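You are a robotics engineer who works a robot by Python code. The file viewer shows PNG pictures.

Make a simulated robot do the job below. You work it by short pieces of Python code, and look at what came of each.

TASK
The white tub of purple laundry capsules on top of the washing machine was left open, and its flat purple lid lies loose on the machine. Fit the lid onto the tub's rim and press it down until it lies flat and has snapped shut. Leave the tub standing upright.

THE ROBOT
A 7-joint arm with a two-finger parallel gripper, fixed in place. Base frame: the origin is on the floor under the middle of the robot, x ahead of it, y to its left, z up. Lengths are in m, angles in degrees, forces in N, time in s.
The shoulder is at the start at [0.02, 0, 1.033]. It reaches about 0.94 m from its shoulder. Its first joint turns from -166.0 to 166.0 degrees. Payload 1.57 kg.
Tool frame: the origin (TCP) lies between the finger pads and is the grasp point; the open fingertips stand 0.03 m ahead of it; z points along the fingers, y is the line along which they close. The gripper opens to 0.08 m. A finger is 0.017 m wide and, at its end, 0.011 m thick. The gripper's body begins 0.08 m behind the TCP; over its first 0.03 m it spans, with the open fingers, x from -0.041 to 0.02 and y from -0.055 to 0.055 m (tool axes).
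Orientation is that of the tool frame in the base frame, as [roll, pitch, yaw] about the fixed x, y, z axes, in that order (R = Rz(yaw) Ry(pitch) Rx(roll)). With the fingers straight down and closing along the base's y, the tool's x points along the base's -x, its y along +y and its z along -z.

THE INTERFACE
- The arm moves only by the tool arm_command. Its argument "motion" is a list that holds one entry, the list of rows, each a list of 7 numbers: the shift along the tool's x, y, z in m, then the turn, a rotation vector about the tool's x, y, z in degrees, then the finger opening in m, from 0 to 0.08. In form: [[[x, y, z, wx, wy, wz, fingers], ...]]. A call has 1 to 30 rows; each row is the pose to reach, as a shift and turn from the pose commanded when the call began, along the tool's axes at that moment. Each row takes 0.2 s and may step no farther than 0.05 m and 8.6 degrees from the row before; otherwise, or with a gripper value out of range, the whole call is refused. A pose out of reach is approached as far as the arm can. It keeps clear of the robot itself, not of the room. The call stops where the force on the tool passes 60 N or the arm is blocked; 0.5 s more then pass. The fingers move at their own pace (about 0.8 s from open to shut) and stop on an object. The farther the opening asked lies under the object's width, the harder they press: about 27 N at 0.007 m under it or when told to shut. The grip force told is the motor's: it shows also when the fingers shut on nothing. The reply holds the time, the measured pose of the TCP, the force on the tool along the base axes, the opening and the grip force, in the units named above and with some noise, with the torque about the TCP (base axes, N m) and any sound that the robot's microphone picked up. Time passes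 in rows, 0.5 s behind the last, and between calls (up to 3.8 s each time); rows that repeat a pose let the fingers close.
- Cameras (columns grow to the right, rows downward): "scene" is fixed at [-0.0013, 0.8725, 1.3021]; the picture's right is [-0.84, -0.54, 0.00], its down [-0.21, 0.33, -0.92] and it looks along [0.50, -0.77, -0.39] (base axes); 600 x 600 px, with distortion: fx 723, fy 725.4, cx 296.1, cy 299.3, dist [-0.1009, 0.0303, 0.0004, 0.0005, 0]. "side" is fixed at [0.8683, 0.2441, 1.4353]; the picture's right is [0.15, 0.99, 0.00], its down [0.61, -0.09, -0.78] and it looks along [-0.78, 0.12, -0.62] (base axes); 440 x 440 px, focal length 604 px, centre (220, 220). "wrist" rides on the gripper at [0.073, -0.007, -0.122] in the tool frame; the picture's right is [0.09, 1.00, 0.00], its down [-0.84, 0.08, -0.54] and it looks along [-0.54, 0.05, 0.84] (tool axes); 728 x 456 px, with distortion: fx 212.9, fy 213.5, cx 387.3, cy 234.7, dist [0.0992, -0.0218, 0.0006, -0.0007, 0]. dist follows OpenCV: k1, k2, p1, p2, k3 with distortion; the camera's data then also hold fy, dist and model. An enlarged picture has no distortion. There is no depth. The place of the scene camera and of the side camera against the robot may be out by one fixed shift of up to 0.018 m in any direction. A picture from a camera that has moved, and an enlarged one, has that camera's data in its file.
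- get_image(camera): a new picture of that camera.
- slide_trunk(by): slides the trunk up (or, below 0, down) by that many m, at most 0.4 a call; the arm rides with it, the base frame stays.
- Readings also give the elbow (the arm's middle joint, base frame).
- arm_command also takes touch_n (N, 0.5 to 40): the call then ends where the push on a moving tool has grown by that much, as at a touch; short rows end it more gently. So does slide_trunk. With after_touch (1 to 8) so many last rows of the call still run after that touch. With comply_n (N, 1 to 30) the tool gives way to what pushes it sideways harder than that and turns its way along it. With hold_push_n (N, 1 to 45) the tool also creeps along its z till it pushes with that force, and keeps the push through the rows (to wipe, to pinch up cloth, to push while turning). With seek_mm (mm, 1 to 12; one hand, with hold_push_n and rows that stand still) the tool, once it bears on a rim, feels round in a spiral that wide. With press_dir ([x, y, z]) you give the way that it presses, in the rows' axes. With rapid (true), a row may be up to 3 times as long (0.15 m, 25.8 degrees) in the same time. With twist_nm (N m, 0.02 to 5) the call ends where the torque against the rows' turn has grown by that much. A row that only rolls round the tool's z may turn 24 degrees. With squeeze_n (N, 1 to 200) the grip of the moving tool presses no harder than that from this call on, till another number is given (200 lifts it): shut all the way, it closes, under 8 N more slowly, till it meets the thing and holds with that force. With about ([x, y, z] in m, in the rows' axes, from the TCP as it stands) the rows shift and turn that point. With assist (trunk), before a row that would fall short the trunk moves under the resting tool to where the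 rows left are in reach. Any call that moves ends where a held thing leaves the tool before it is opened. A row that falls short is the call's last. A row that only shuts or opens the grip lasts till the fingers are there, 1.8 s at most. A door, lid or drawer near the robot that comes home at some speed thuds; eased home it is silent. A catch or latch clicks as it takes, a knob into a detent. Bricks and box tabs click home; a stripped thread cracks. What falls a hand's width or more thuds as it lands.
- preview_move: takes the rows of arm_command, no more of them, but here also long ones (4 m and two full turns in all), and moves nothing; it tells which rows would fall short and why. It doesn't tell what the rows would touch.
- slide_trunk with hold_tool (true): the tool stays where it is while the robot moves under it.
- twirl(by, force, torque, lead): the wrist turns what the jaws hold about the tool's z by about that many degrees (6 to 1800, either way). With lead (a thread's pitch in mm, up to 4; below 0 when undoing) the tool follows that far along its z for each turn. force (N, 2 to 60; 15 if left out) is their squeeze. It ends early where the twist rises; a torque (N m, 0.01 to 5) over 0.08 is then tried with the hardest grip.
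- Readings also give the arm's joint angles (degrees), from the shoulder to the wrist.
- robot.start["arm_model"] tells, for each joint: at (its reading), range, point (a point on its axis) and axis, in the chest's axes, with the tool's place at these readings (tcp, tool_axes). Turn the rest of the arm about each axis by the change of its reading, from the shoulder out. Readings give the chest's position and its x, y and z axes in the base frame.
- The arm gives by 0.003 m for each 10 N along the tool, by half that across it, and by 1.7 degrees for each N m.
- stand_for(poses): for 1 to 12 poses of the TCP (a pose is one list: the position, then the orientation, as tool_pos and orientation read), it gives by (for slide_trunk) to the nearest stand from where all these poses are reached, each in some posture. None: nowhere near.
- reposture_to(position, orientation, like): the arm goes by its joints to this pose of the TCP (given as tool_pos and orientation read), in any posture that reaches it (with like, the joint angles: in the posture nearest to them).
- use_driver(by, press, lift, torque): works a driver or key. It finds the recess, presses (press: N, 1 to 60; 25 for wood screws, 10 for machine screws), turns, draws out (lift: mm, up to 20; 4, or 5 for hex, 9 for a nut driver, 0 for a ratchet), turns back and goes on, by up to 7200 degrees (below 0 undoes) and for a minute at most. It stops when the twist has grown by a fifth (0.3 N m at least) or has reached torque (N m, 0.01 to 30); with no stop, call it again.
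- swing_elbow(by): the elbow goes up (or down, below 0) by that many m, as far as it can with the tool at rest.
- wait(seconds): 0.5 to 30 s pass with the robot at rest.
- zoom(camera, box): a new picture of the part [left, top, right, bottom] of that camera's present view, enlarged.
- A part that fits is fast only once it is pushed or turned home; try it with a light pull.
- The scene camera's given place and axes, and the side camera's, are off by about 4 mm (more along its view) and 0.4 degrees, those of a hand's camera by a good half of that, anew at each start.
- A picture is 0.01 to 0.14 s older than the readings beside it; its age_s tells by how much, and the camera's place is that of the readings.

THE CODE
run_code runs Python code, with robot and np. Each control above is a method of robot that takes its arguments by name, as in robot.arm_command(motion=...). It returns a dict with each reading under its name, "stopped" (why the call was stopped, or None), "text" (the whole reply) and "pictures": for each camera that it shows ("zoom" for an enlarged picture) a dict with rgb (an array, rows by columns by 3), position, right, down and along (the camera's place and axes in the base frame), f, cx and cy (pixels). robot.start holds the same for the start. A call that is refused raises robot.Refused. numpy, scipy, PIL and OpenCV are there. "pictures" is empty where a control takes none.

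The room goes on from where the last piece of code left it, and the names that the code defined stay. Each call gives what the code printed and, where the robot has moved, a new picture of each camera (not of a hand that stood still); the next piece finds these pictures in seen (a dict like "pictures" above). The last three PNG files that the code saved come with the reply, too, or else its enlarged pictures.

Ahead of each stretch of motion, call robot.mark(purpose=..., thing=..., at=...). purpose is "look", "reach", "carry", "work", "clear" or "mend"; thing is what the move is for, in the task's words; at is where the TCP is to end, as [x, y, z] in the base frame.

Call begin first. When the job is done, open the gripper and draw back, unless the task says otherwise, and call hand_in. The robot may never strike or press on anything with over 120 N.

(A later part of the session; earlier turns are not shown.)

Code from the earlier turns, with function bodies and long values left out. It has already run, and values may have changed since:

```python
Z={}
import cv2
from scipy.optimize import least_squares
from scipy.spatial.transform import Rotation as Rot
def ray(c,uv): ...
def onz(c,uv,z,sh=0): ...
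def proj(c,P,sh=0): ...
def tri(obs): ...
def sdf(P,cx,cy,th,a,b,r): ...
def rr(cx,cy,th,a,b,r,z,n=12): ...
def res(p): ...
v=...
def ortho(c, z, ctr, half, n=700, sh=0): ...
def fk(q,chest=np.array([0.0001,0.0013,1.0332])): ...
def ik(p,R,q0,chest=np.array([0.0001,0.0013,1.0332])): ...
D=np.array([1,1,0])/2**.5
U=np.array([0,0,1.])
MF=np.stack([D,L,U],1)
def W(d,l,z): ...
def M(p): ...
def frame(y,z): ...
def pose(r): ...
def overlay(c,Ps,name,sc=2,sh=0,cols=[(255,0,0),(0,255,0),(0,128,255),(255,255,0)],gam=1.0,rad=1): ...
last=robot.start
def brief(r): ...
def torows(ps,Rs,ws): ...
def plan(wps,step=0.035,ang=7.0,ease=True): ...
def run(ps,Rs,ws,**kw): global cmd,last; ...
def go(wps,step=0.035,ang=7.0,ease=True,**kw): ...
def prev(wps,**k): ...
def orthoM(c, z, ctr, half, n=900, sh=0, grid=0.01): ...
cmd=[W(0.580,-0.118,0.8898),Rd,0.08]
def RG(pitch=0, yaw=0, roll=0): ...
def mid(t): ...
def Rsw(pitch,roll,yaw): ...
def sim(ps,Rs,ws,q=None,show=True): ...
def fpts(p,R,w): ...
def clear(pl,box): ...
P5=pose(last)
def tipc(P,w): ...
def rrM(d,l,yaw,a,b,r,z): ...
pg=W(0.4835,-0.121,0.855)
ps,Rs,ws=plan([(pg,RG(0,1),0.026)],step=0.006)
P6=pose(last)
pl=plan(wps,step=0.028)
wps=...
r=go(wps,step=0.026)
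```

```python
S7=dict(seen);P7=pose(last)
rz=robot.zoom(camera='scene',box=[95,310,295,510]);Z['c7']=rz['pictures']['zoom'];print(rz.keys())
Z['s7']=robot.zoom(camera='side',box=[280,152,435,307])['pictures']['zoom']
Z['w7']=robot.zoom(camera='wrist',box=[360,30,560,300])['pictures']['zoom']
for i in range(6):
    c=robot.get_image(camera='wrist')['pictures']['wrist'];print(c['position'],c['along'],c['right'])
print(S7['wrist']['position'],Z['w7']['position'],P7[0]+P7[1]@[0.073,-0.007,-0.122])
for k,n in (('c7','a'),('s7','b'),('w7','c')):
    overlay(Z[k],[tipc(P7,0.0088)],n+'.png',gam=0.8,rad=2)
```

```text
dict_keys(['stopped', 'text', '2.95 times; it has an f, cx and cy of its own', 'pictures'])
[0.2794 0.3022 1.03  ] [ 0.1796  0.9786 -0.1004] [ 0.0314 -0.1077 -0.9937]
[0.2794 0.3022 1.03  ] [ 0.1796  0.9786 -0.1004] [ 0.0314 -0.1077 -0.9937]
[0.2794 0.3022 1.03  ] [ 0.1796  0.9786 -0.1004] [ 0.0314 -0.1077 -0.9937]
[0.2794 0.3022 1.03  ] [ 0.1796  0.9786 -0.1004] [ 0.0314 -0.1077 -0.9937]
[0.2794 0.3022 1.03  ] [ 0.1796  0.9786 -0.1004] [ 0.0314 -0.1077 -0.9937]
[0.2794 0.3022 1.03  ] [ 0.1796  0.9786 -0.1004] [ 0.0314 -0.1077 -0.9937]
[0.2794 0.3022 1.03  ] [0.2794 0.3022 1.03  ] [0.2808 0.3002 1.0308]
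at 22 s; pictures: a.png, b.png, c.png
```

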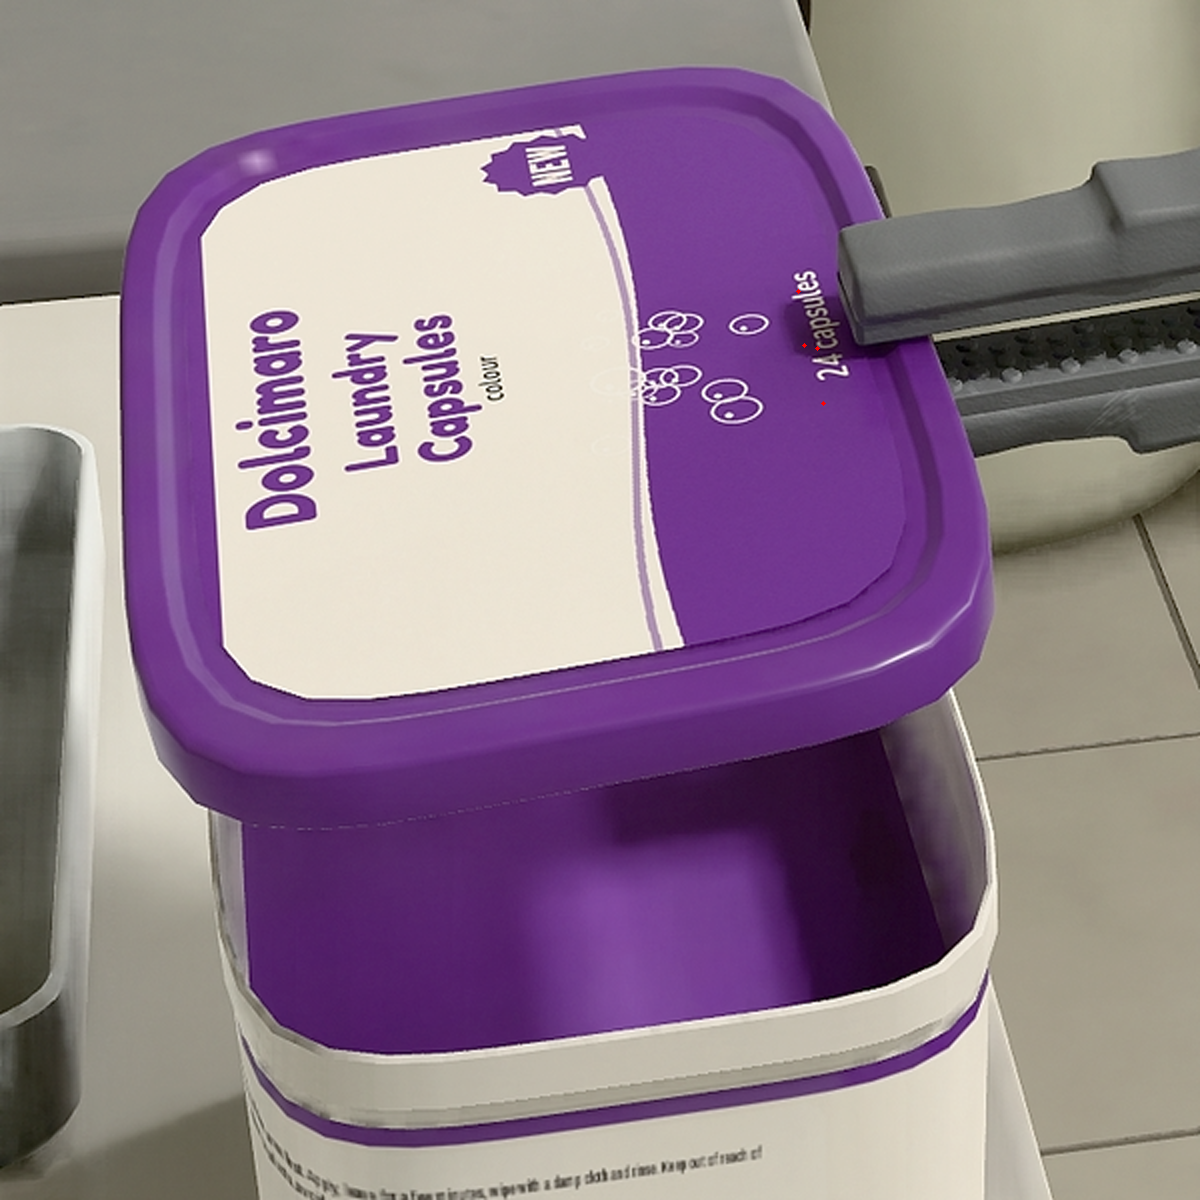

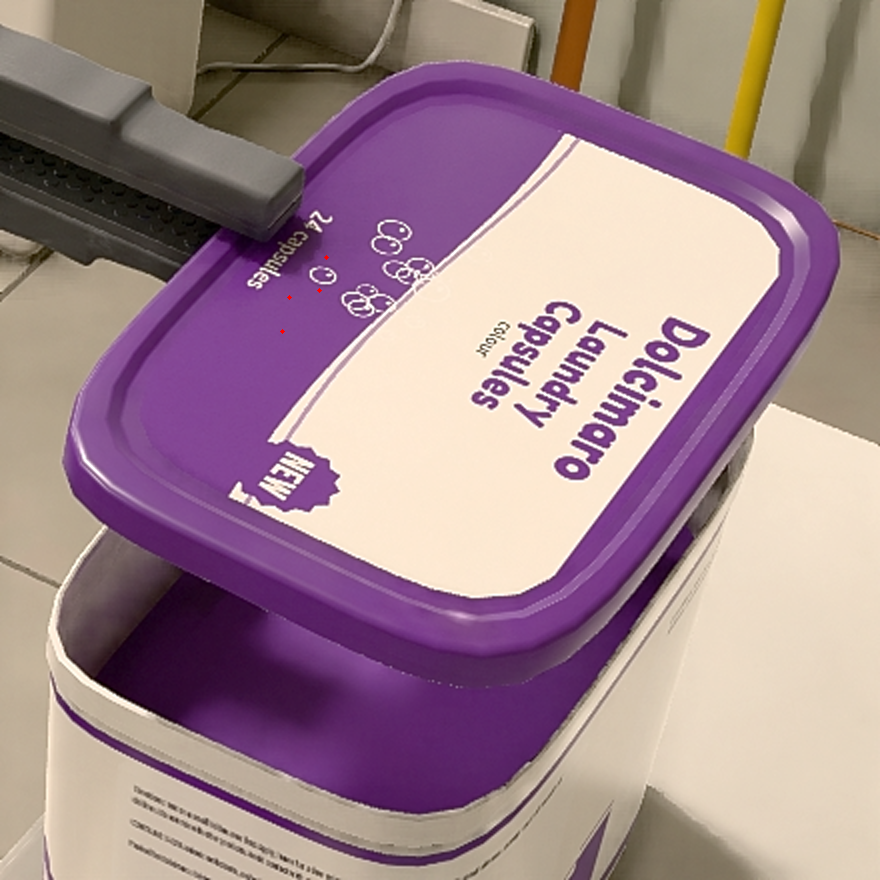

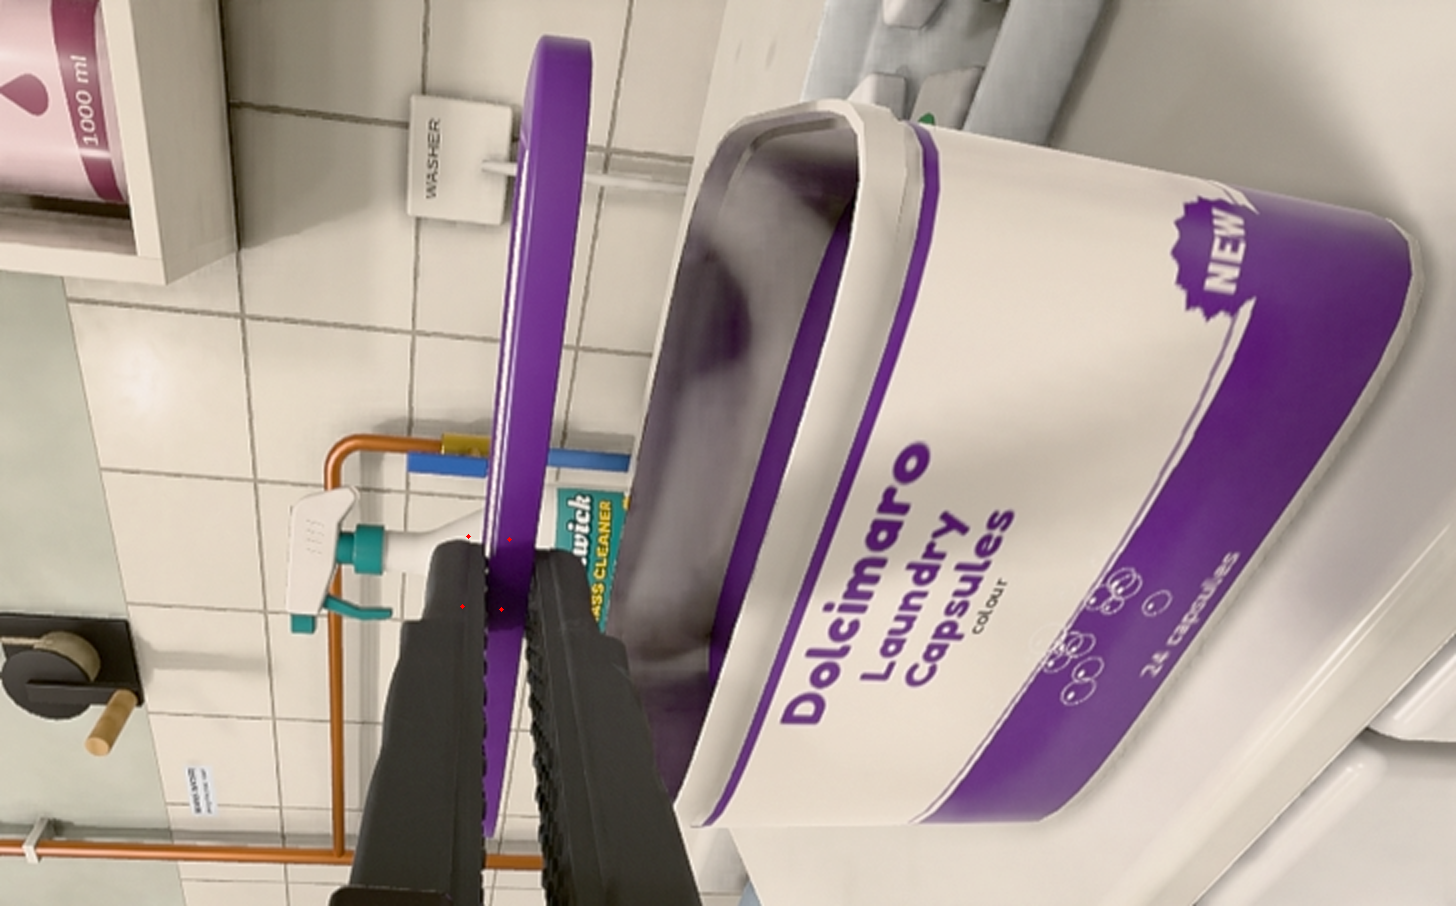

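```python
from scipy.spatial import ConvexHull
from scipy.ndimage import map_coordinates, gaussian_filter
def se(a,b,n,N=160):
    t=np.linspace(0,2*np.pi,N,endpoint=False);c,s=np.cos(t),np.sin(t)
    k=(abs(c)**n+abs(s)**n)**(-1/n)
    return np.c_[b*c*k,a*s*k]   # (d,l)
def body(pts,x):  # x: d,l,z,rx,ry,rz(deg) in machine frame -> base
    return (pts@Rot.from_euler('xyz',x[3:6],degrees=True).as_matrix().T+x[:3])@MF.T
def ring(a,b,n,z):
    s=se(a,b,n);return np.c_[s,np.full(len(s),z)]
def lidmodel(a,b,n,h): # origin at skirt bottom
    return np.vstack([ring(a,b,n,0),ring(a,b,n,h-0.001),ring(a-0.001,b-0.001,n,h)])
def adj(c,x):
    R=Rot.from_rotvec(np.radians(x[3:6])).as_matrix();d=dict(c)
    d['position']=c['position']+x[:3]
    for k in('right','down','along'):d[k]=R@c[k]
    return d
def hulld(uv,pts):
    E=ConvexHull(uv).equations
    return (np.array(pts)@E[:,:2].T+E[:,2]).max(1)
def purple(c):
    im=c['rgb'].astype(float);return ((im[...,2]-im[...,1])/(im.sum(2)/3+20))
def sil(c,seed,excl=[]):
    m=(gaussian_filter(purple(c),0.7)>0.2).astype(np.uint8)
    n,lab=cv2.connectedComponents(m);m=(lab==lab[seed[1],seed[0]]).astype(np.uint8)
    cs=max(cv2.findContours(m,cv2.RETR_EXTERNAL,cv2.CHAIN_APPROX_NONE)[0],key=len)[:,0].astype(float)+0.5
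    for x0,y0,x1,y1 in excl:cs=cs[~((cs[:,0]>x0)&(cs[:,0]<x1)&(cs[:,1]>y0)&(cs[:,1]<y1))]
    return cs[::14]
h2=lambda v:np.array(v,float)/2
sw1=sil(Z['w1'],(250,150),[(170,330,260,460),(480,350,580,460)])
sc7=np.vstack([sil(Z['c7'],(400,250),[(405,80,600,240),(105,340,600,600)]),h2([(245,822),(300,828),(400,822),(600,791),(800,750),(880,729),(935,703)])])
ss7=np.vstack([sil(Z['s7'],(100,180),[(0,0,160,150),(60,262,440,440),(330,200,440,300)]),h2([(150,551),(280,617),(380,665),(440,684),(500,687),(560,670)])])
sw7=h2([(545,37),(570,37),(588,42),(591,80),(584,200),(565,340),(545,470),(532,70),(518,140),(506,270),(492,430),(490,836),(503,770),(517,670)])
rc=np.array([(50,172),(55,133),(68,108),(80,94),(105,82),(150,72),(250,62),(340,56),(385,55),(410,60),(436,71),(455,90),(469,112),(505,215),(538,315),(547,372),(541,403),(518,427),(487,442),(440,454),(310,473),(200,484),(150,485),(103,474),(78,455),(62,422),(57,350),(52,250)],float)
rs=np.array([(26,264),(30,244),(45,219),(105,148),(165,86),(187,68),(207,60),(232,58),(262,64),(330,88),(388,111),(410,127),(418,147),(415,167),(402,192),(352,262),(298,333),(276,356),(250,367),(218,367),(180,357),(120,333),(58,302),(35,285)],float)
rw=h2([(857,135),(859,180),(850,250),(826,350),(775,520),(720,690),(678,805),(835,99),(790,104),(750,116),(724,138),(700,180),(680,240),(650,390),(630,490)])
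fe={'w1':h2([(850,398),(814,401),(710,349),(264,417),(560,722),(1156,521)]),
    'c7':h2([(738,409),(726,392),(749,324),(585,124),(282,322),(685,646)]),
    's7':h2([(395,230),(387,244),(323,275),(228,494),(571,468),(564,133)])}
# lid shape + label points from w1
s=least_squares(lambda p:hulld(proj(Z['w1'],body(lidmodel(p[3],p[4],p[5],0.0098),np.array([p[0],p[1],0.85,0,0,p[2]]))),sw1),[0.597,-0.119,0,0.089,0.054,5],loss='soft_l1',x_scale=[.001,.001,1,.001,.001,1])
print('lid shape',s.x,np.std(s.fun));LA,LB,LN=s.x[3:]
FL=(M(onz(Z['w1'],fe['w1'],0.8572))-[s.x[0],s.x[1],0.85])@Rot.from_euler('z',s.x[2],degrees=True).as_matrix();print(FL)
def T(P,pt):return np.atleast_2d(pt)@P[1].T+P[0]
def res(p,parts=False):
    xl=p[:6];xt=np.r_[p[6:9],0,0,p[9]];a,b,n=p[10:13];h=p[13]
    C=lambda k:adj(Z[k],p[14:20]);S=lambda k:adj(Z[k],p[20:26]);Wc=adj(Z['w7'],p[26:32]);k=p[32]
    lm=body(lidmodel(LA*k,LB*k,LN,h),xl);tm=body(ring(a,b,n,0),xt);f=body(FL*[k,k,1],xl)
    o=[hulld(proj(C('c7'),lm),sc7),hulld(proj(S('s7'),lm),ss7),hulld(proj(Wc,lm),sw7),
       hulld(proj(C('c_tub6'),tm),rc),hulld(proj(S('s_tub6'),tm),rs),hulld(proj(Wc,tm),rw),
       (proj(C('c7'),f)-fe['c7']).ravel(),(proj(S('s7'),f)-fe['s7']).ravel(),
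       (proj(C('c7'),T(P7,[(-0.0085,-0.0055,0.03)]))-h2([(859,346)])).ravel()*.5,
       (proj(S('s7'),T(P7,[(0.0085,-0.0055,0.03),(-0.0085,-0.0055,0.03)]))-h2([(266,243),(303,203)])).ravel()*.5,
       (proj(Wc,T(P7,[(0.0085,-0.0055,0.03),(0.0085,0.0055,0.03)]))-h2([(485,544),(535,549)])).ravel(),
       (proj(C('c5'),T(P5,[(-0.0085,-0.0215,0.03),(0.0085,0.0215,0.03)]))-h2([(550,460),(533,747)])).ravel()*.15,
       (proj(S('s5'),T(P5,[(0.0085,-0.0215,0.03)]))-h2([(419,405)])).ravel()*.25,
       (proj(C('c_f0'),T(pose(robot.start),[(-0.0085,-0.0412,0.03),(0.0085,-0.0412,0.03)]))-h2([(745,852),(889,872)])).ravel()*.15,
       (proj(S('s_f0'),T(pose(robot.start),[(-0.0085,0.0412,0.03),(-0.0085,-0.0412,0.03)]))-h2([(715,713),(165,758)])).ravel()*.2,
       p[14:17]/.012,p[20:23]/.012,(p[14:17]-p[20:23])/.006,p[17:20]/.4,p[23:26]/.4,p[26:29]/.003,p[29:32]/.3,[(k-1)/.02]]
    return o if parts else np.concatenate(o)
p0=np.r_[0.603,0.092,1.008,0,3.3,1.5,0.598,0.09,0.97,1.5,0.086,0.051,5,0.0098,np.zeros(18),1]
xs=np.r_[[.001]*3,[1]*3,[.001]*3,1,.001,.001,1,.001,([.001]*3+[.2]*3)*3,.01]
s=least_squares(res,p0,x_scale=xs,loss='soft_l1');PB=s.x
print('lid',PB[:6],'\ntub',PB[6:10],'shape',PB[10:14],'lid ab',LA*PB[32],LB*PB[32],'\ncams',PB[14:32].reshape(3,6),PB[32])
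print([round(float(np.sqrt(np.mean(np.square(o)))),2) for o in res(PB,True)])
cov=np.linalg.inv(s.jac.T@s.jac);v=np.zeros((3,33));v[:,:3]=np.eye(3);v[:,6:9]=-np.eye(3);print('sd rel',np.sqrt(np.diag(v@cov@v.T)))
lm=body(lidmodel(LA*PB[32],LB*PB[32],LN,PB[13]),PB[:6]);tm=body(ring(*PB[10:13],0),np.r_[PB[6:9],0,0,PB[9]])
overlay(adj(Z['c7'],PB[14:20]),[lm,tm],'a.png');overlay(adj(Z['s7'],PB[20:26]),[lm,tm],'b.png');overlay(adj(Z['w7'],PB[26:32]),[lm,tm],'c.png');
```

```text
lid shape [ 0.598  -0.1163 -0.3092  0.0775  0.0537 13.0853] 57.920466143439704
[[-0.0265  0.0177  0.0072]
 [-0.0255  0.012   0.0072]
 [-0.0314 -0.0056  0.0072]
 [-0.0147 -0.0777  0.0072]
 [ 0.0344 -0.0285  0.0072]
 [-0.0125  0.0734  0.0072]]
code23:6: RuntimeWarning: overflow encountered in power
  k=(abs(c)**n+abs(s)**n)**(-1/n)
code23:6: RuntimeWarning: divide by zero encountered in power
  k=(abs(c)**n+abs(s)**n)**(-1/n)
code23:7: RuntimeWarning: invalid value encountered in multiply
  return np.c_[b*c*k,a*s*k]   # (d,l)
code23:9: RuntimeWarning: invalid value encountered in matmul
  return (pts@Rot.from_euler('xyz',x[3:6],degrees=True).as_matrix().T+x[:3])@MF.T
Traceback (most recent call last):
  File "code23", line 64, in <module>
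    s=least_squares(res,p0,x_scale=xs,loss='soft_l1');PB=s.x
  File "code23", line 51, in res
    hulld(proj(C('c_tub6'),tm),rc),hulld(proj(S('s_tub6'),tm),rs),hulld(proj(Wc,tm),rw),
    ~~~~~^^^^^^^^^^^^^^^^^^^^^^^^^
  File "code23", line 20, in hulld
    E=ConvexHull(uv).equations
      ~~~~~~~~~~^^^^
ValueError: Points cannot contain NaN
at 22 s; pictures: none, as the robot has not moved
```

```python
def outer(cs,t=1.5):return cs[hulld(cs,cs)>-t]
sw1=outer(np.vstack([sil(Z['w1'],(250,150),[(170,330,260,460),(480,350,580,460)]),h2([(520,814),(650,829),(780,839),(950,847)])]))
sc7=outer(sc7);ss7=outer(ss7);print(len(sw1),len(sc7),len(ss7))
s=least_squares(lambda p:hulld(proj(Z['w1'],body(lidmodel(p[3],p[4],p[5],0.0098),np.array([p[0],p[1],0.85,0,0,p[2]]))),sw1),[0.597,-0.119,0,0.089,0.054,5],loss='soft_l1',x_scale=[.001,.001,1,.001,.001,1])
print('lid shape',s.x,np.std(s.fun));LA,LB,LN=s.x[3:]
FL=(M(onz(Z['w1'],fe['w1'],0.8572))-[s.x[0],s.x[1],0.85])@Rot.from_euler('z',s.x[2],degrees=True).as_matrix();print(FL)
def solve(f,p0,xs):
    s=least_squares(lambda u:f(p0+u*xs),np.zeros(len(p0)),loss='soft_l1',diff_step=None)
    return p0+s.x*xs,np.linalg.pinv(s.jac.T@s.jac)*np.outer(xs,xs)
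PB,cov=solve(res,p0,xs)
print('lid',PB[:6],'\ntub',PB[6:10],'shape',PB[10:14],'lid ab',LA*PB[32],LB*PB[32],'\ncams',PB[14:32].reshape(3,6),PB[32])
print([round(float(np.sqrt(np.mean(np.square(o)))),2) for o in res(PB,True)])
v=np.zeros((3,33));v[:,:3]=np.eye(3);v[:,6:9]=-np.eye(3);print('sd rel',np.sqrt(np.diag(v@cov@v.T)))
lm=body(lidmodel(LA*PB[32],LB*PB[32],LN,PB[13]),PB[:6]);tm=body(ring(*PB[10:13],0),np.r_[PB[6:9],0,0,PB[9]])
overlay(adj(Z['c7'],PB[14:20]),[lm,tm],'a.png');overlay(adj(Z['s7'],PB[20:26]),[lm,tm],'b.png');overlay(adj(Z['w7'],PB[26:32]),[lm,tm],'c.png');
```

```text
81 63 36
lid shape [ 0.5978 -0.1183 -0.0697  0.0903  0.0546  4.8867] 0.45875873274907053
[[-0.0263  0.0199  0.0072]
 [-0.0253  0.0141  0.0072]
 [-0.0313 -0.0034  0.0072]
 [-0.0148 -0.0756  0.0072]
 [ 0.0344 -0.0267  0.0072]
 [-0.0121  0.0755  0.0072]]
lid [ 0.604   0.0873  1.0074 -0.3448  3.736   1.5566] 
tub [0.6005 0.0855 0.9647 1.423 ] shape [0.086  0.0518 5.0232 0.0082] lid ab 0.09070519529221201 0.05482051851725005 
cams [[ 0.008   0.0031 -0.0022 -0.4941  0.313   0.0216]
 [ 0.0088  0.0031 -0.0033 -0.0634 -0.2134  0.0156]
 [ 0.0001  0.0001  0.0047 -0.1328 -0.0906 -0.5195]] 1.0045963609620374
[1.03, 11.23, 0.93, 1.66, 1.03, 1.44, 2.47, 1.63, 0.42, 0.09, 0.43, 0.12, 0.36, 0.8, 0.45, 0.43, 0.48, 0.13, 0.84, 0.32, 0.91, 1.05, 0.23]
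sd rel [0.0001 0.0002 0.0002]
at 22 s; pictures: a.png, b.png, c.png
```

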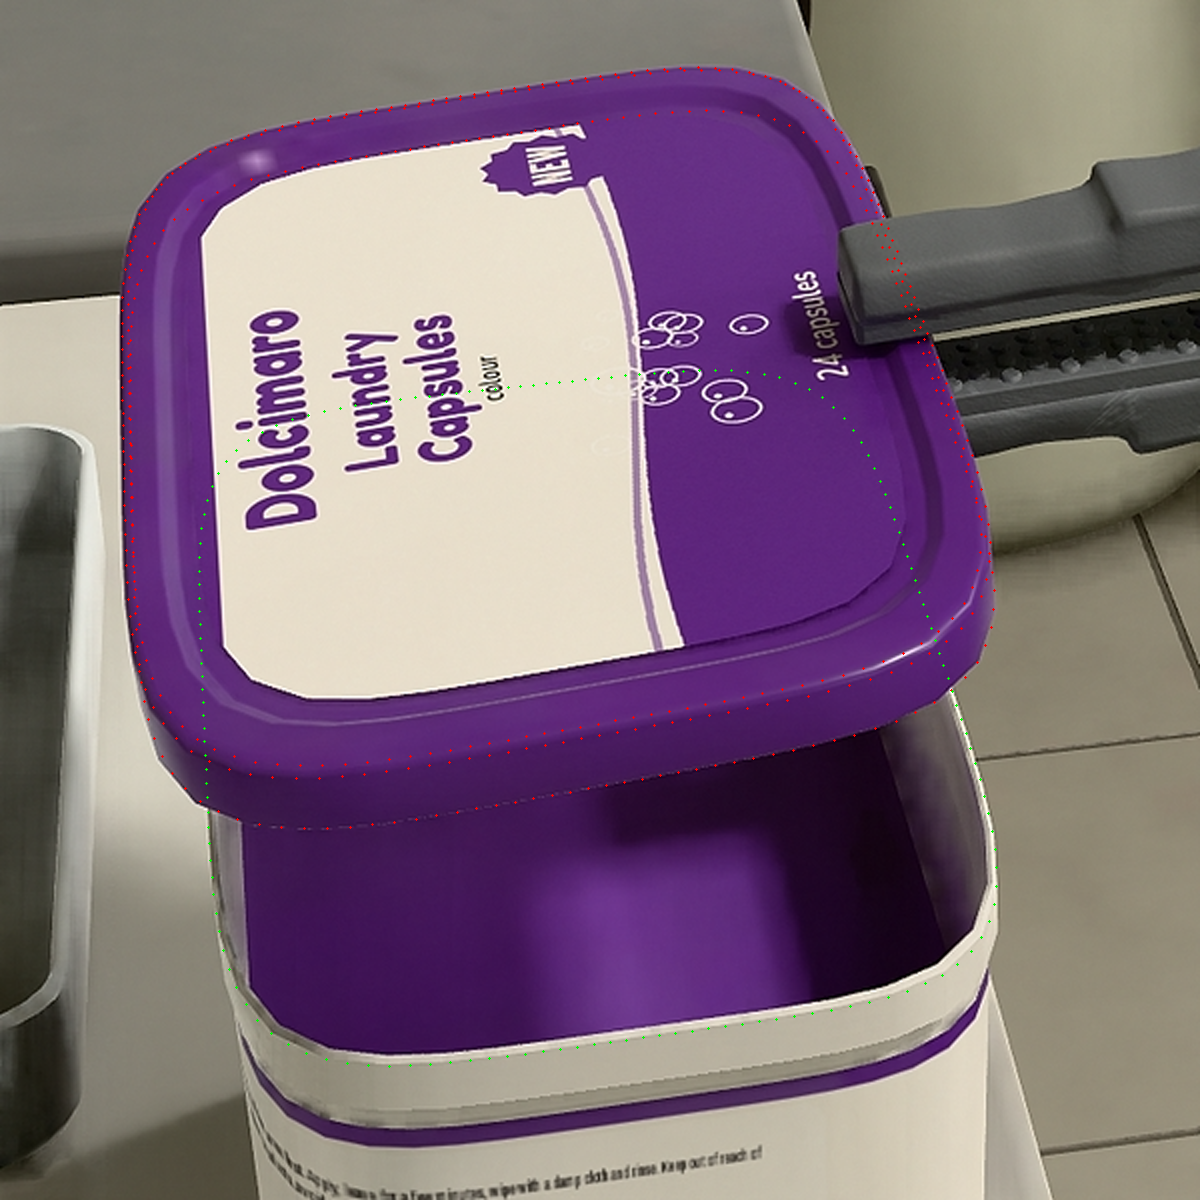

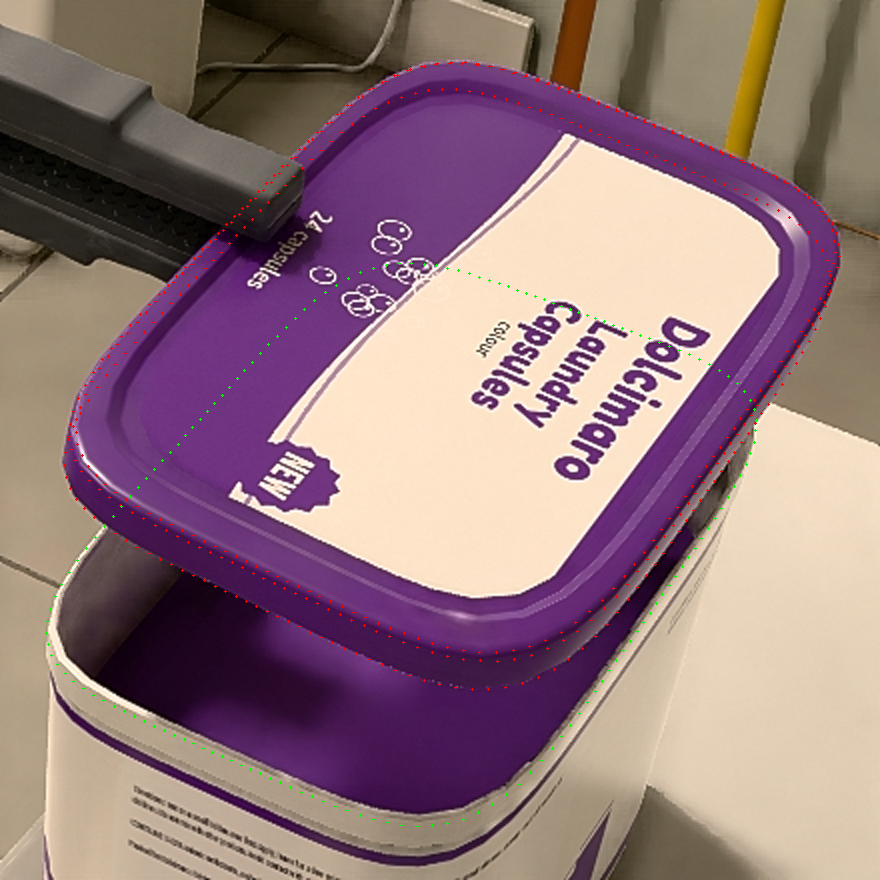

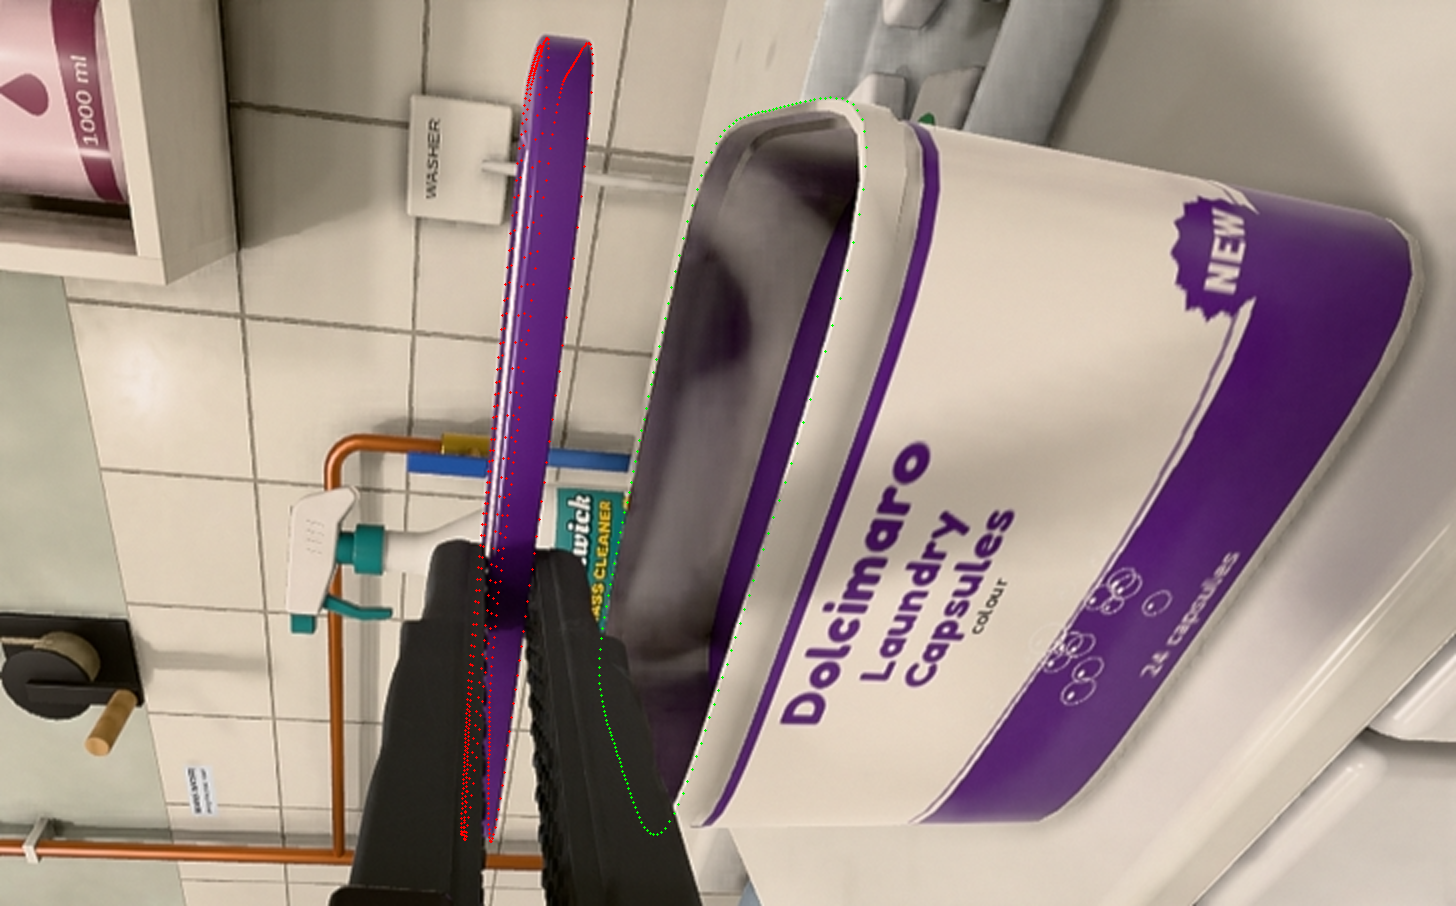

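```python
o=res(PB,True);ss7=ss7[abs(o[1])<4]
for zl in (0.0072,0.006,0.005):
    FL[:,2]=zl
    PB,cov=solve(res,PB,xs)
    print(zl,'lid',PB[:6],'tub',PB[6:10],PB[10:14],PB[32],[round(float(np.sqrt(np.mean(np.square(o)))),2) for o in res(PB,True)][:8])
FL[:,2]=0.0057;PB,cov=solve(res,PB,xs)
TUB=PB[6:10].copy()
def lidT(x):return W(*x[:3]),MF@Rot.from_euler('xyz',x[3:6],degrees=True).as_matrix()
def toolfor(xnow,xgoal,base):
    p0,R0=lidT(xnow);p1,R1=lidT(xgoal);dR=R1@R0.T
    return p1+dR@(base[0]-p0),dR@base[1]
g1=np.array([TUB[0]+0.003,TUB[1],TUB[2]+0.012,0,8.3,TUB[3]])
g2=np.array([TUB[0]+0.001,TUB[1],TUB[2]+0.005,0,8.3,TUB[3]])
t1=toolfor(PB[:6],g1,cmd);t2=toolfor(PB[:6],g2,cmd);print(M(t1[0]),M(t2[0]))
m2=toolfor(PB[:6],g2,P7);print('finger underside',M(T(m2,[(0,0.0043+0.0115,z) for z in (0.03,0.023,0.015)])),'rim near d',TUB[0]-PB[11],TUB[2])
prev([(*t1,0),(*t2,0),(t2[0]-0.02*D,t2[1],0.02)])
```

```text
0.0072 lid [ 0.604   0.0873  1.0074 -0.3635  3.744   1.5495] tub [0.6005 0.0855 0.9647 1.4203] [0.086  0.0518 5.0255 0.0082] 1.0044725507966985 [1.03, 1.11, 0.95, 1.65, 1.05, 1.47, 2.47, 1.56]
0.006 lid [ 0.6041  0.0869  1.0079 -0.4453  3.7287  1.5584] tub [0.6005 0.085  0.9644 1.423 ] [0.0857 0.0518 5.024  0.0072] 1.0055982283093094 [1.12, 1.16, 1.15, 1.69, 1.02, 1.61, 3.06, 2.06]
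0.005 lid [ 0.6042  0.0866  1.008  -0.5278  3.7134  1.5541] tub [0.6005 0.0846 0.9641 1.4173] [0.0856 0.0518 5.0261 0.0066] 1.006465086857666 [1.16, 1.23, 1.42, 1.71, 1.02, 1.73, 4.14, 2.57]
[0.5306 0.0872 0.9942] [0.5286 0.0872 0.9872]
finger underside [[0.556  0.089  0.9639]
 [0.549  0.0889 0.9648]
 [0.5411 0.0887 0.9659]] rim near d 0.5486713102996349 0.9642181991946958
every row is in reach
at 22 s; pictures: scene, wrist, side
```

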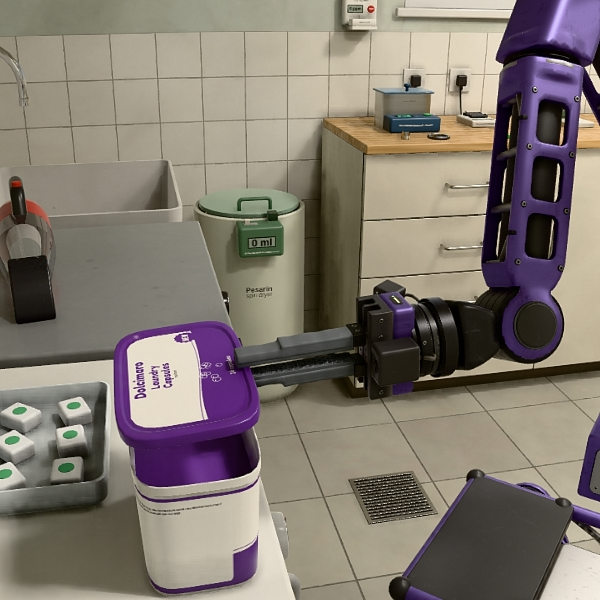

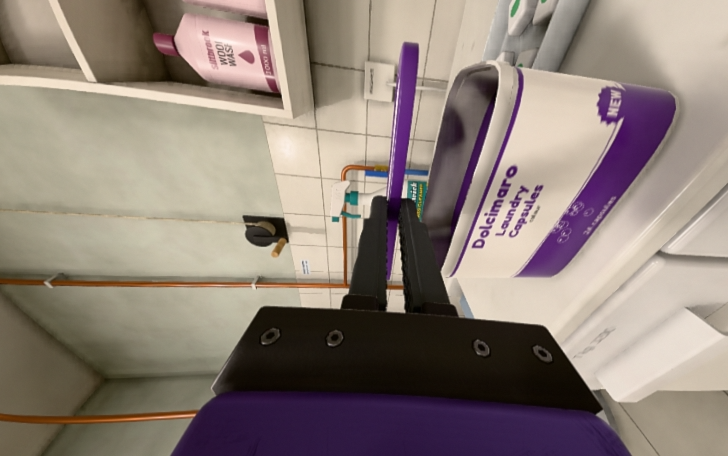

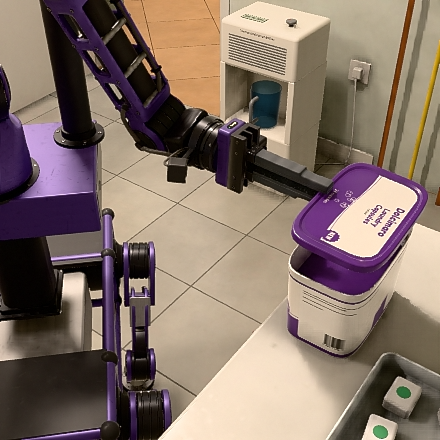

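```python
best=None
for zl in (0.0072,0.0078,0.0085):
    FL[:,2]=zl;PB,cov=solve(res,PB,xs);c=np.sum(2*(np.sqrt(1+res(PB)**2)-1))
    print(zl,round(c,1),'lid',PB[:6],'tub',PB[6:10],PB[10:14])
    if best is None or c<best[0]:best=(c,zl,PB.copy())
FL[:,2]=best[1];PB=best[2];TUB=PB[6:10].copy()
g1=np.array([TUB[0]+0.003,TUB[1],TUB[2]+0.012,0,8.5,TUB[3]])
t1=toolfor(PB[:6],g1,cmd)
robot.mark(purpose='carry',thing='purple lid',at=(t1[0]-0.007*U).tolist())
r=go([(*t1,0)],step=0.005,touch_n=3)
```

```text
0.0072 194.3 lid [ 0.6041  0.0871  1.0073 -0.3764  3.7535  1.531 ] tub [0.6005 0.0853 0.9646 1.3952] [0.0859 0.0518 5.0378 0.0081]
0.0078 192.1 lid [ 0.6041  0.0872  1.0071 -0.3346  3.7535  1.5278] tub [0.6005 0.0855 0.9647 1.3938] [0.086  0.0519 5.0424 0.0086]
0.0085 204.6 lid [ 0.6041  0.0877  1.0068 -0.2723  3.7529  1.555 ] tub [0.6005 0.086  0.9649 1.4315] [0.0864 0.0519 5.0297 0.0093]
t 23.6 stop None | dlz [0.5301 0.0849 0.9945] ori [-97.8, 0.3, -43.2] | F(dlz) [-0.4 -0.2 -0.5] M [0.01 0.02 0.04] | w 0.0086 19.8 | q [-25.3, 29.5, 40.8, 140.3, 17.9, -71.7, -112.7] chest z 1.0332
at 24 s; pictures: scene, wrist, side
```

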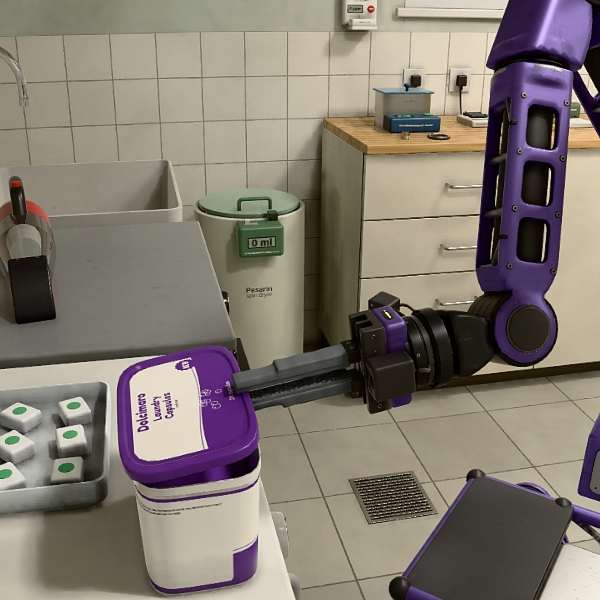

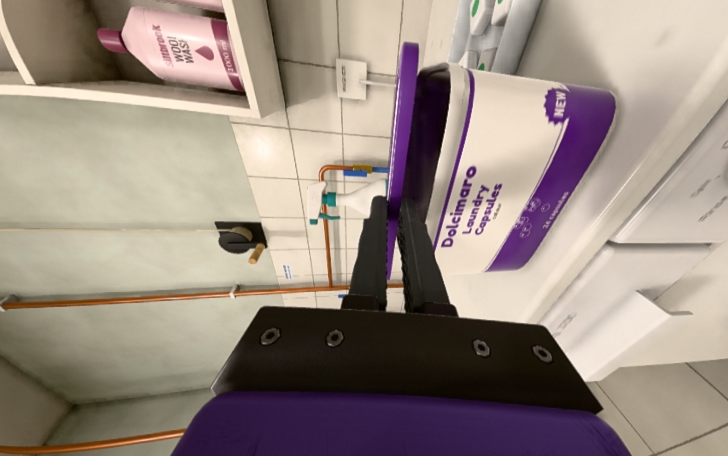

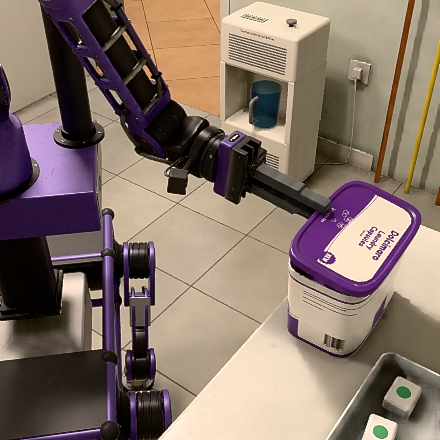

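```python
def snap(tag):
    Z['c'+tag]=robot.zoom(camera='scene',box=[105,345,285,525])['pictures']['zoom']
    Z['s'+tag]=robot.zoom(camera='side',box=[275,170,425,320])['pictures']['zoom']
def cams(tag):return adj(Z['c'+tag],PB[14:20]),adj(Z['s'+tag],PB[20:26])
gd,gl=np.meshgrid(np.linspace(-0.030,0.04,141),np.linspace(-0.073,0.073,293),indexing='ij')
GP=np.c_[gd.ravel(),gl.ravel(),np.full(gd.size,FL[0,2])]
def samp(c,x,im):
    uv=proj(c,body(GP,x))-0.5;v=map_coordinates(im,[uv[:,1],uv[:,0]],order=1,mode='nearest');return (v-v.mean())/v.std()
def track(tag,x0):
    x=np.array(x0,float);sc=np.array([.001]*3+[1]*3)
    for sg in (8,3,1.2):
        refs=[samp(c,PB[:6],gaussian_filter(c['rgb'][...,1].astype(float),sg)) for c in cams('7')]
        cs=cams(tag);ims=[gaussian_filter(c['rgb'][...,1].astype(float),sg) for c in cs]
        s=least_squares(lambda u:np.concatenate([samp(c,x+(u-1)*sc,im)-rf for c,im,rf in zip(cs,ims,refs)]),np.ones(6),diff_step=1e-2,loss='soft_l1',f_scale=0.3)
        x=x+(s.x-1)*sc
    print('lid-tub mm',((x[:3]-TUB[:3])*1000).round(1),'rx,ry,dyaw',(x[3:]-[0,0,TUB[3]]).round(2),'rms',round(np.std(s.fun),3))
    return x
def models(x):return [body(lidmodel(LA*PB[32],LB*PB[32],LN,PB[13]),x),body(ring(*PB[10:13],0),np.r_[TUB[:3],0,0,TUB[3]])]
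snap('8');P8=pose(last);X8=track('8',g1)
Z['w8']=robot.zoom(camera='wrist',box=[340,25,520,295])['pictures']['zoom']
c,s_=cams('8');overlay(c,models(X8),'a.png');overlay(s_,models(X8),'b.png');overlay(Z['w8'],[],'c.png');
```

```text
lid-tub mm [ 3.7 -1.1 13.4] rx,ry,dyaw [0.23 8.41 0.28] rms 0.043
at 24 s; pictures: a.png, b.png, c.png
```

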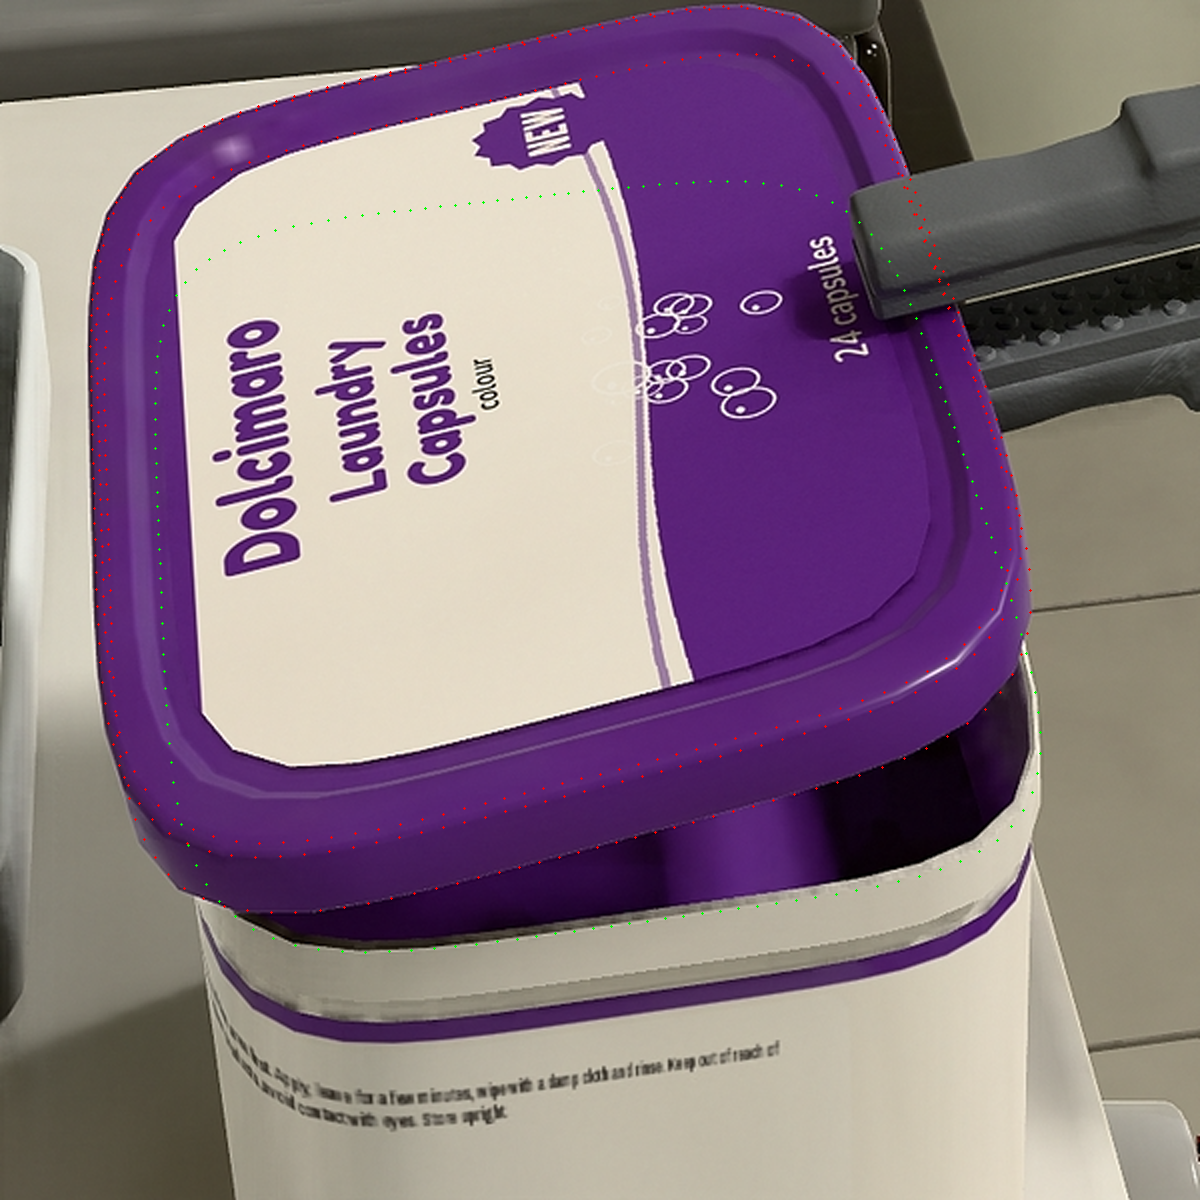

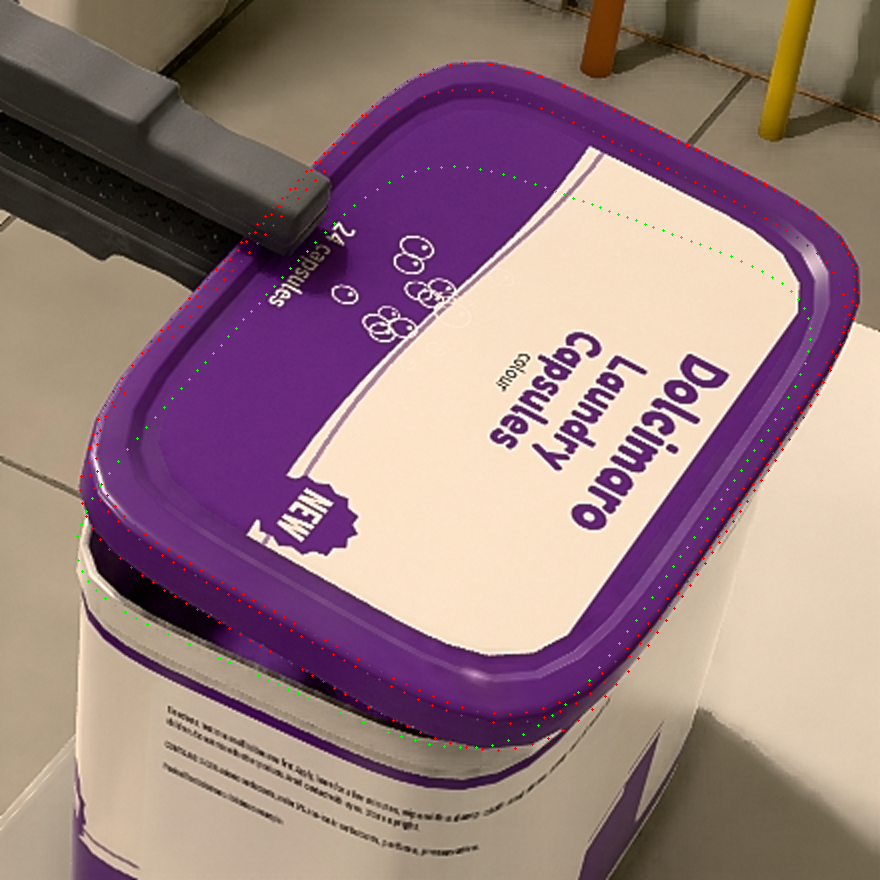

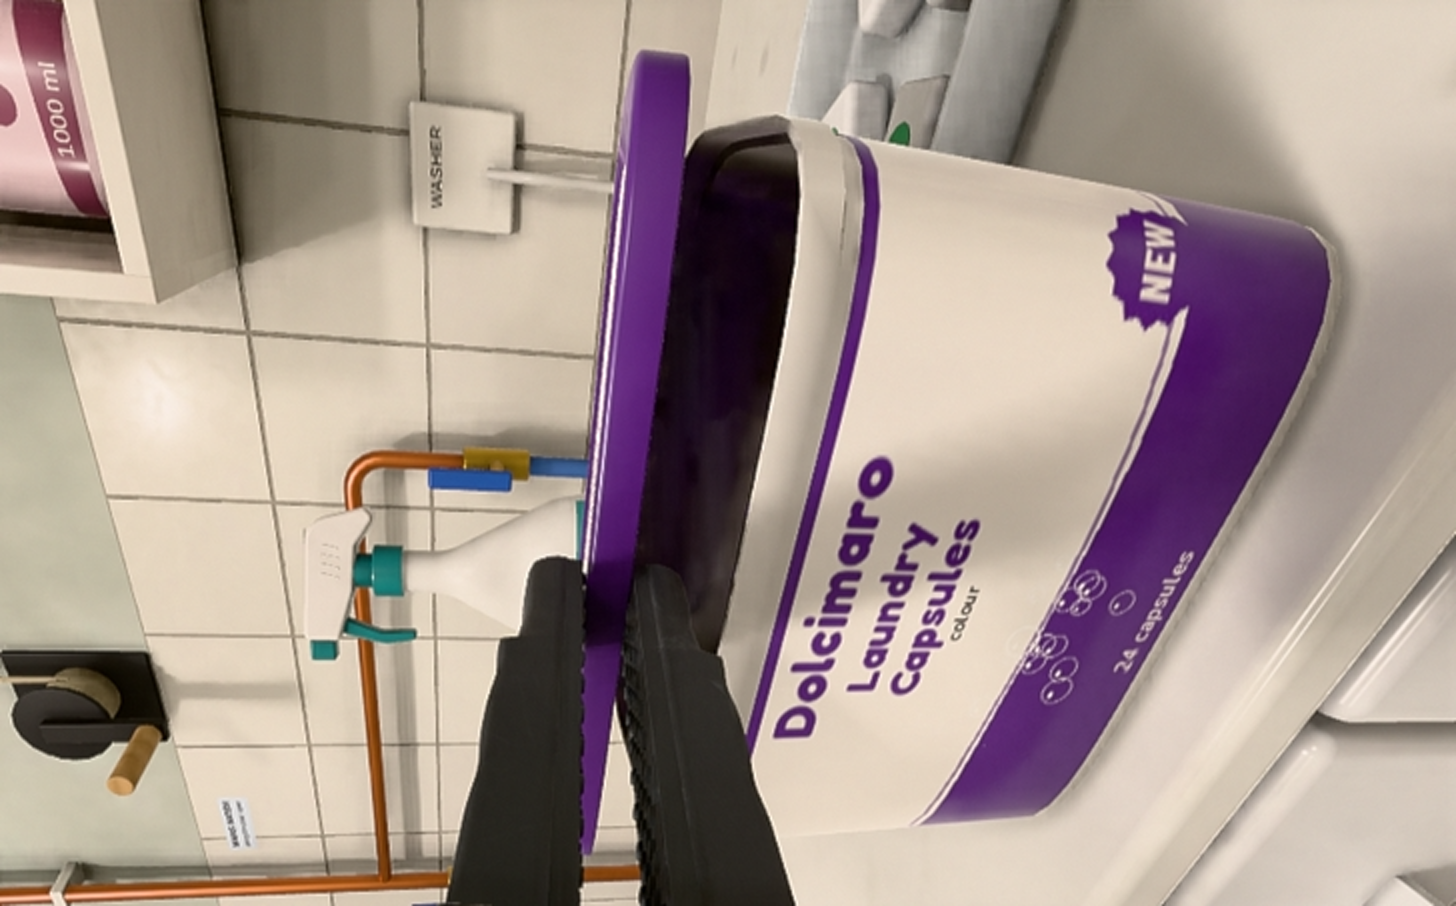

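```python
ga=np.array([TUB[0]+0.003,TUB[1],TUB[2]+0.008,0,8.7,TUB[3]])
g2=np.array([TUB[0]+0.0012,TUB[1],TUB[2]+0.0048,0,8.8,TUB[3]])
ta=toolfor(X8,ga,cmd);t2=toolfor(X8,g2,cmd)
robot.mark(purpose='carry',thing='purple lid',at=t2[0].tolist())
r=go([(*ta,0),(*t2,0)],step=0.0025,touch_n=2.5)
```

```text
t 25.1 stop None | dlz [0.5285 0.0894 0.9867] ori [-97.9, -0.2, -43.7] | F(dlz) [-0.1 -0.6 -0.2] M [-0.01  0.01 -0.01] | w 0.0086 19.4 | q [-26.6, 30.9, 40.2, 140.5, 18.8, -73.6, -113.5] chest z 1.0332
at 25 s; pictures: scene, wrist, side
```

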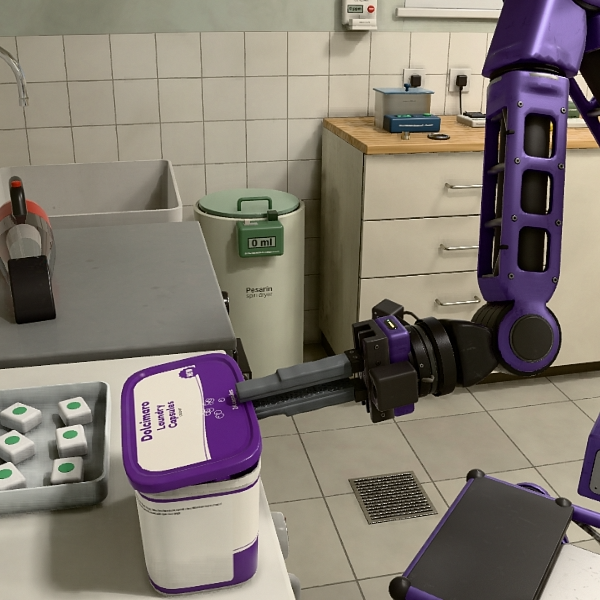

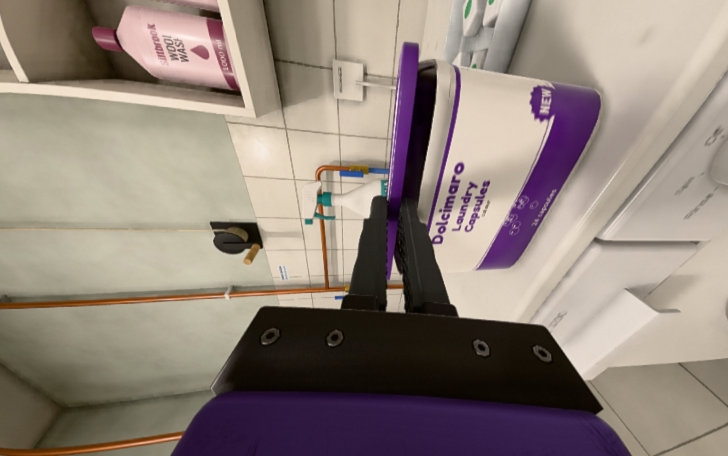

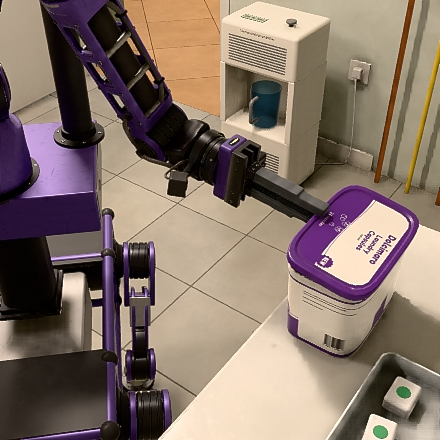

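```python
snap('9');P9=pose(last);X9=track('9',g2)
Z['w9']=robot.zoom(camera='wrist',box=[340,25,520,295])['pictures']['zoom']
c,s_=cams('9');overlay(c,models(X9)[1:],'a.png');overlay(s_,models(X9)[1:],'b.png');overlay(Z['w9'],[],'c.png',gam=0.7);
```

```text
lid-tub mm [1.2 0.1 5.2] rx,ry,dyaw [-0.26  8.57 -0.31] rms 0.045
at 25 s; pictures: a.png, b.png, c.png
```

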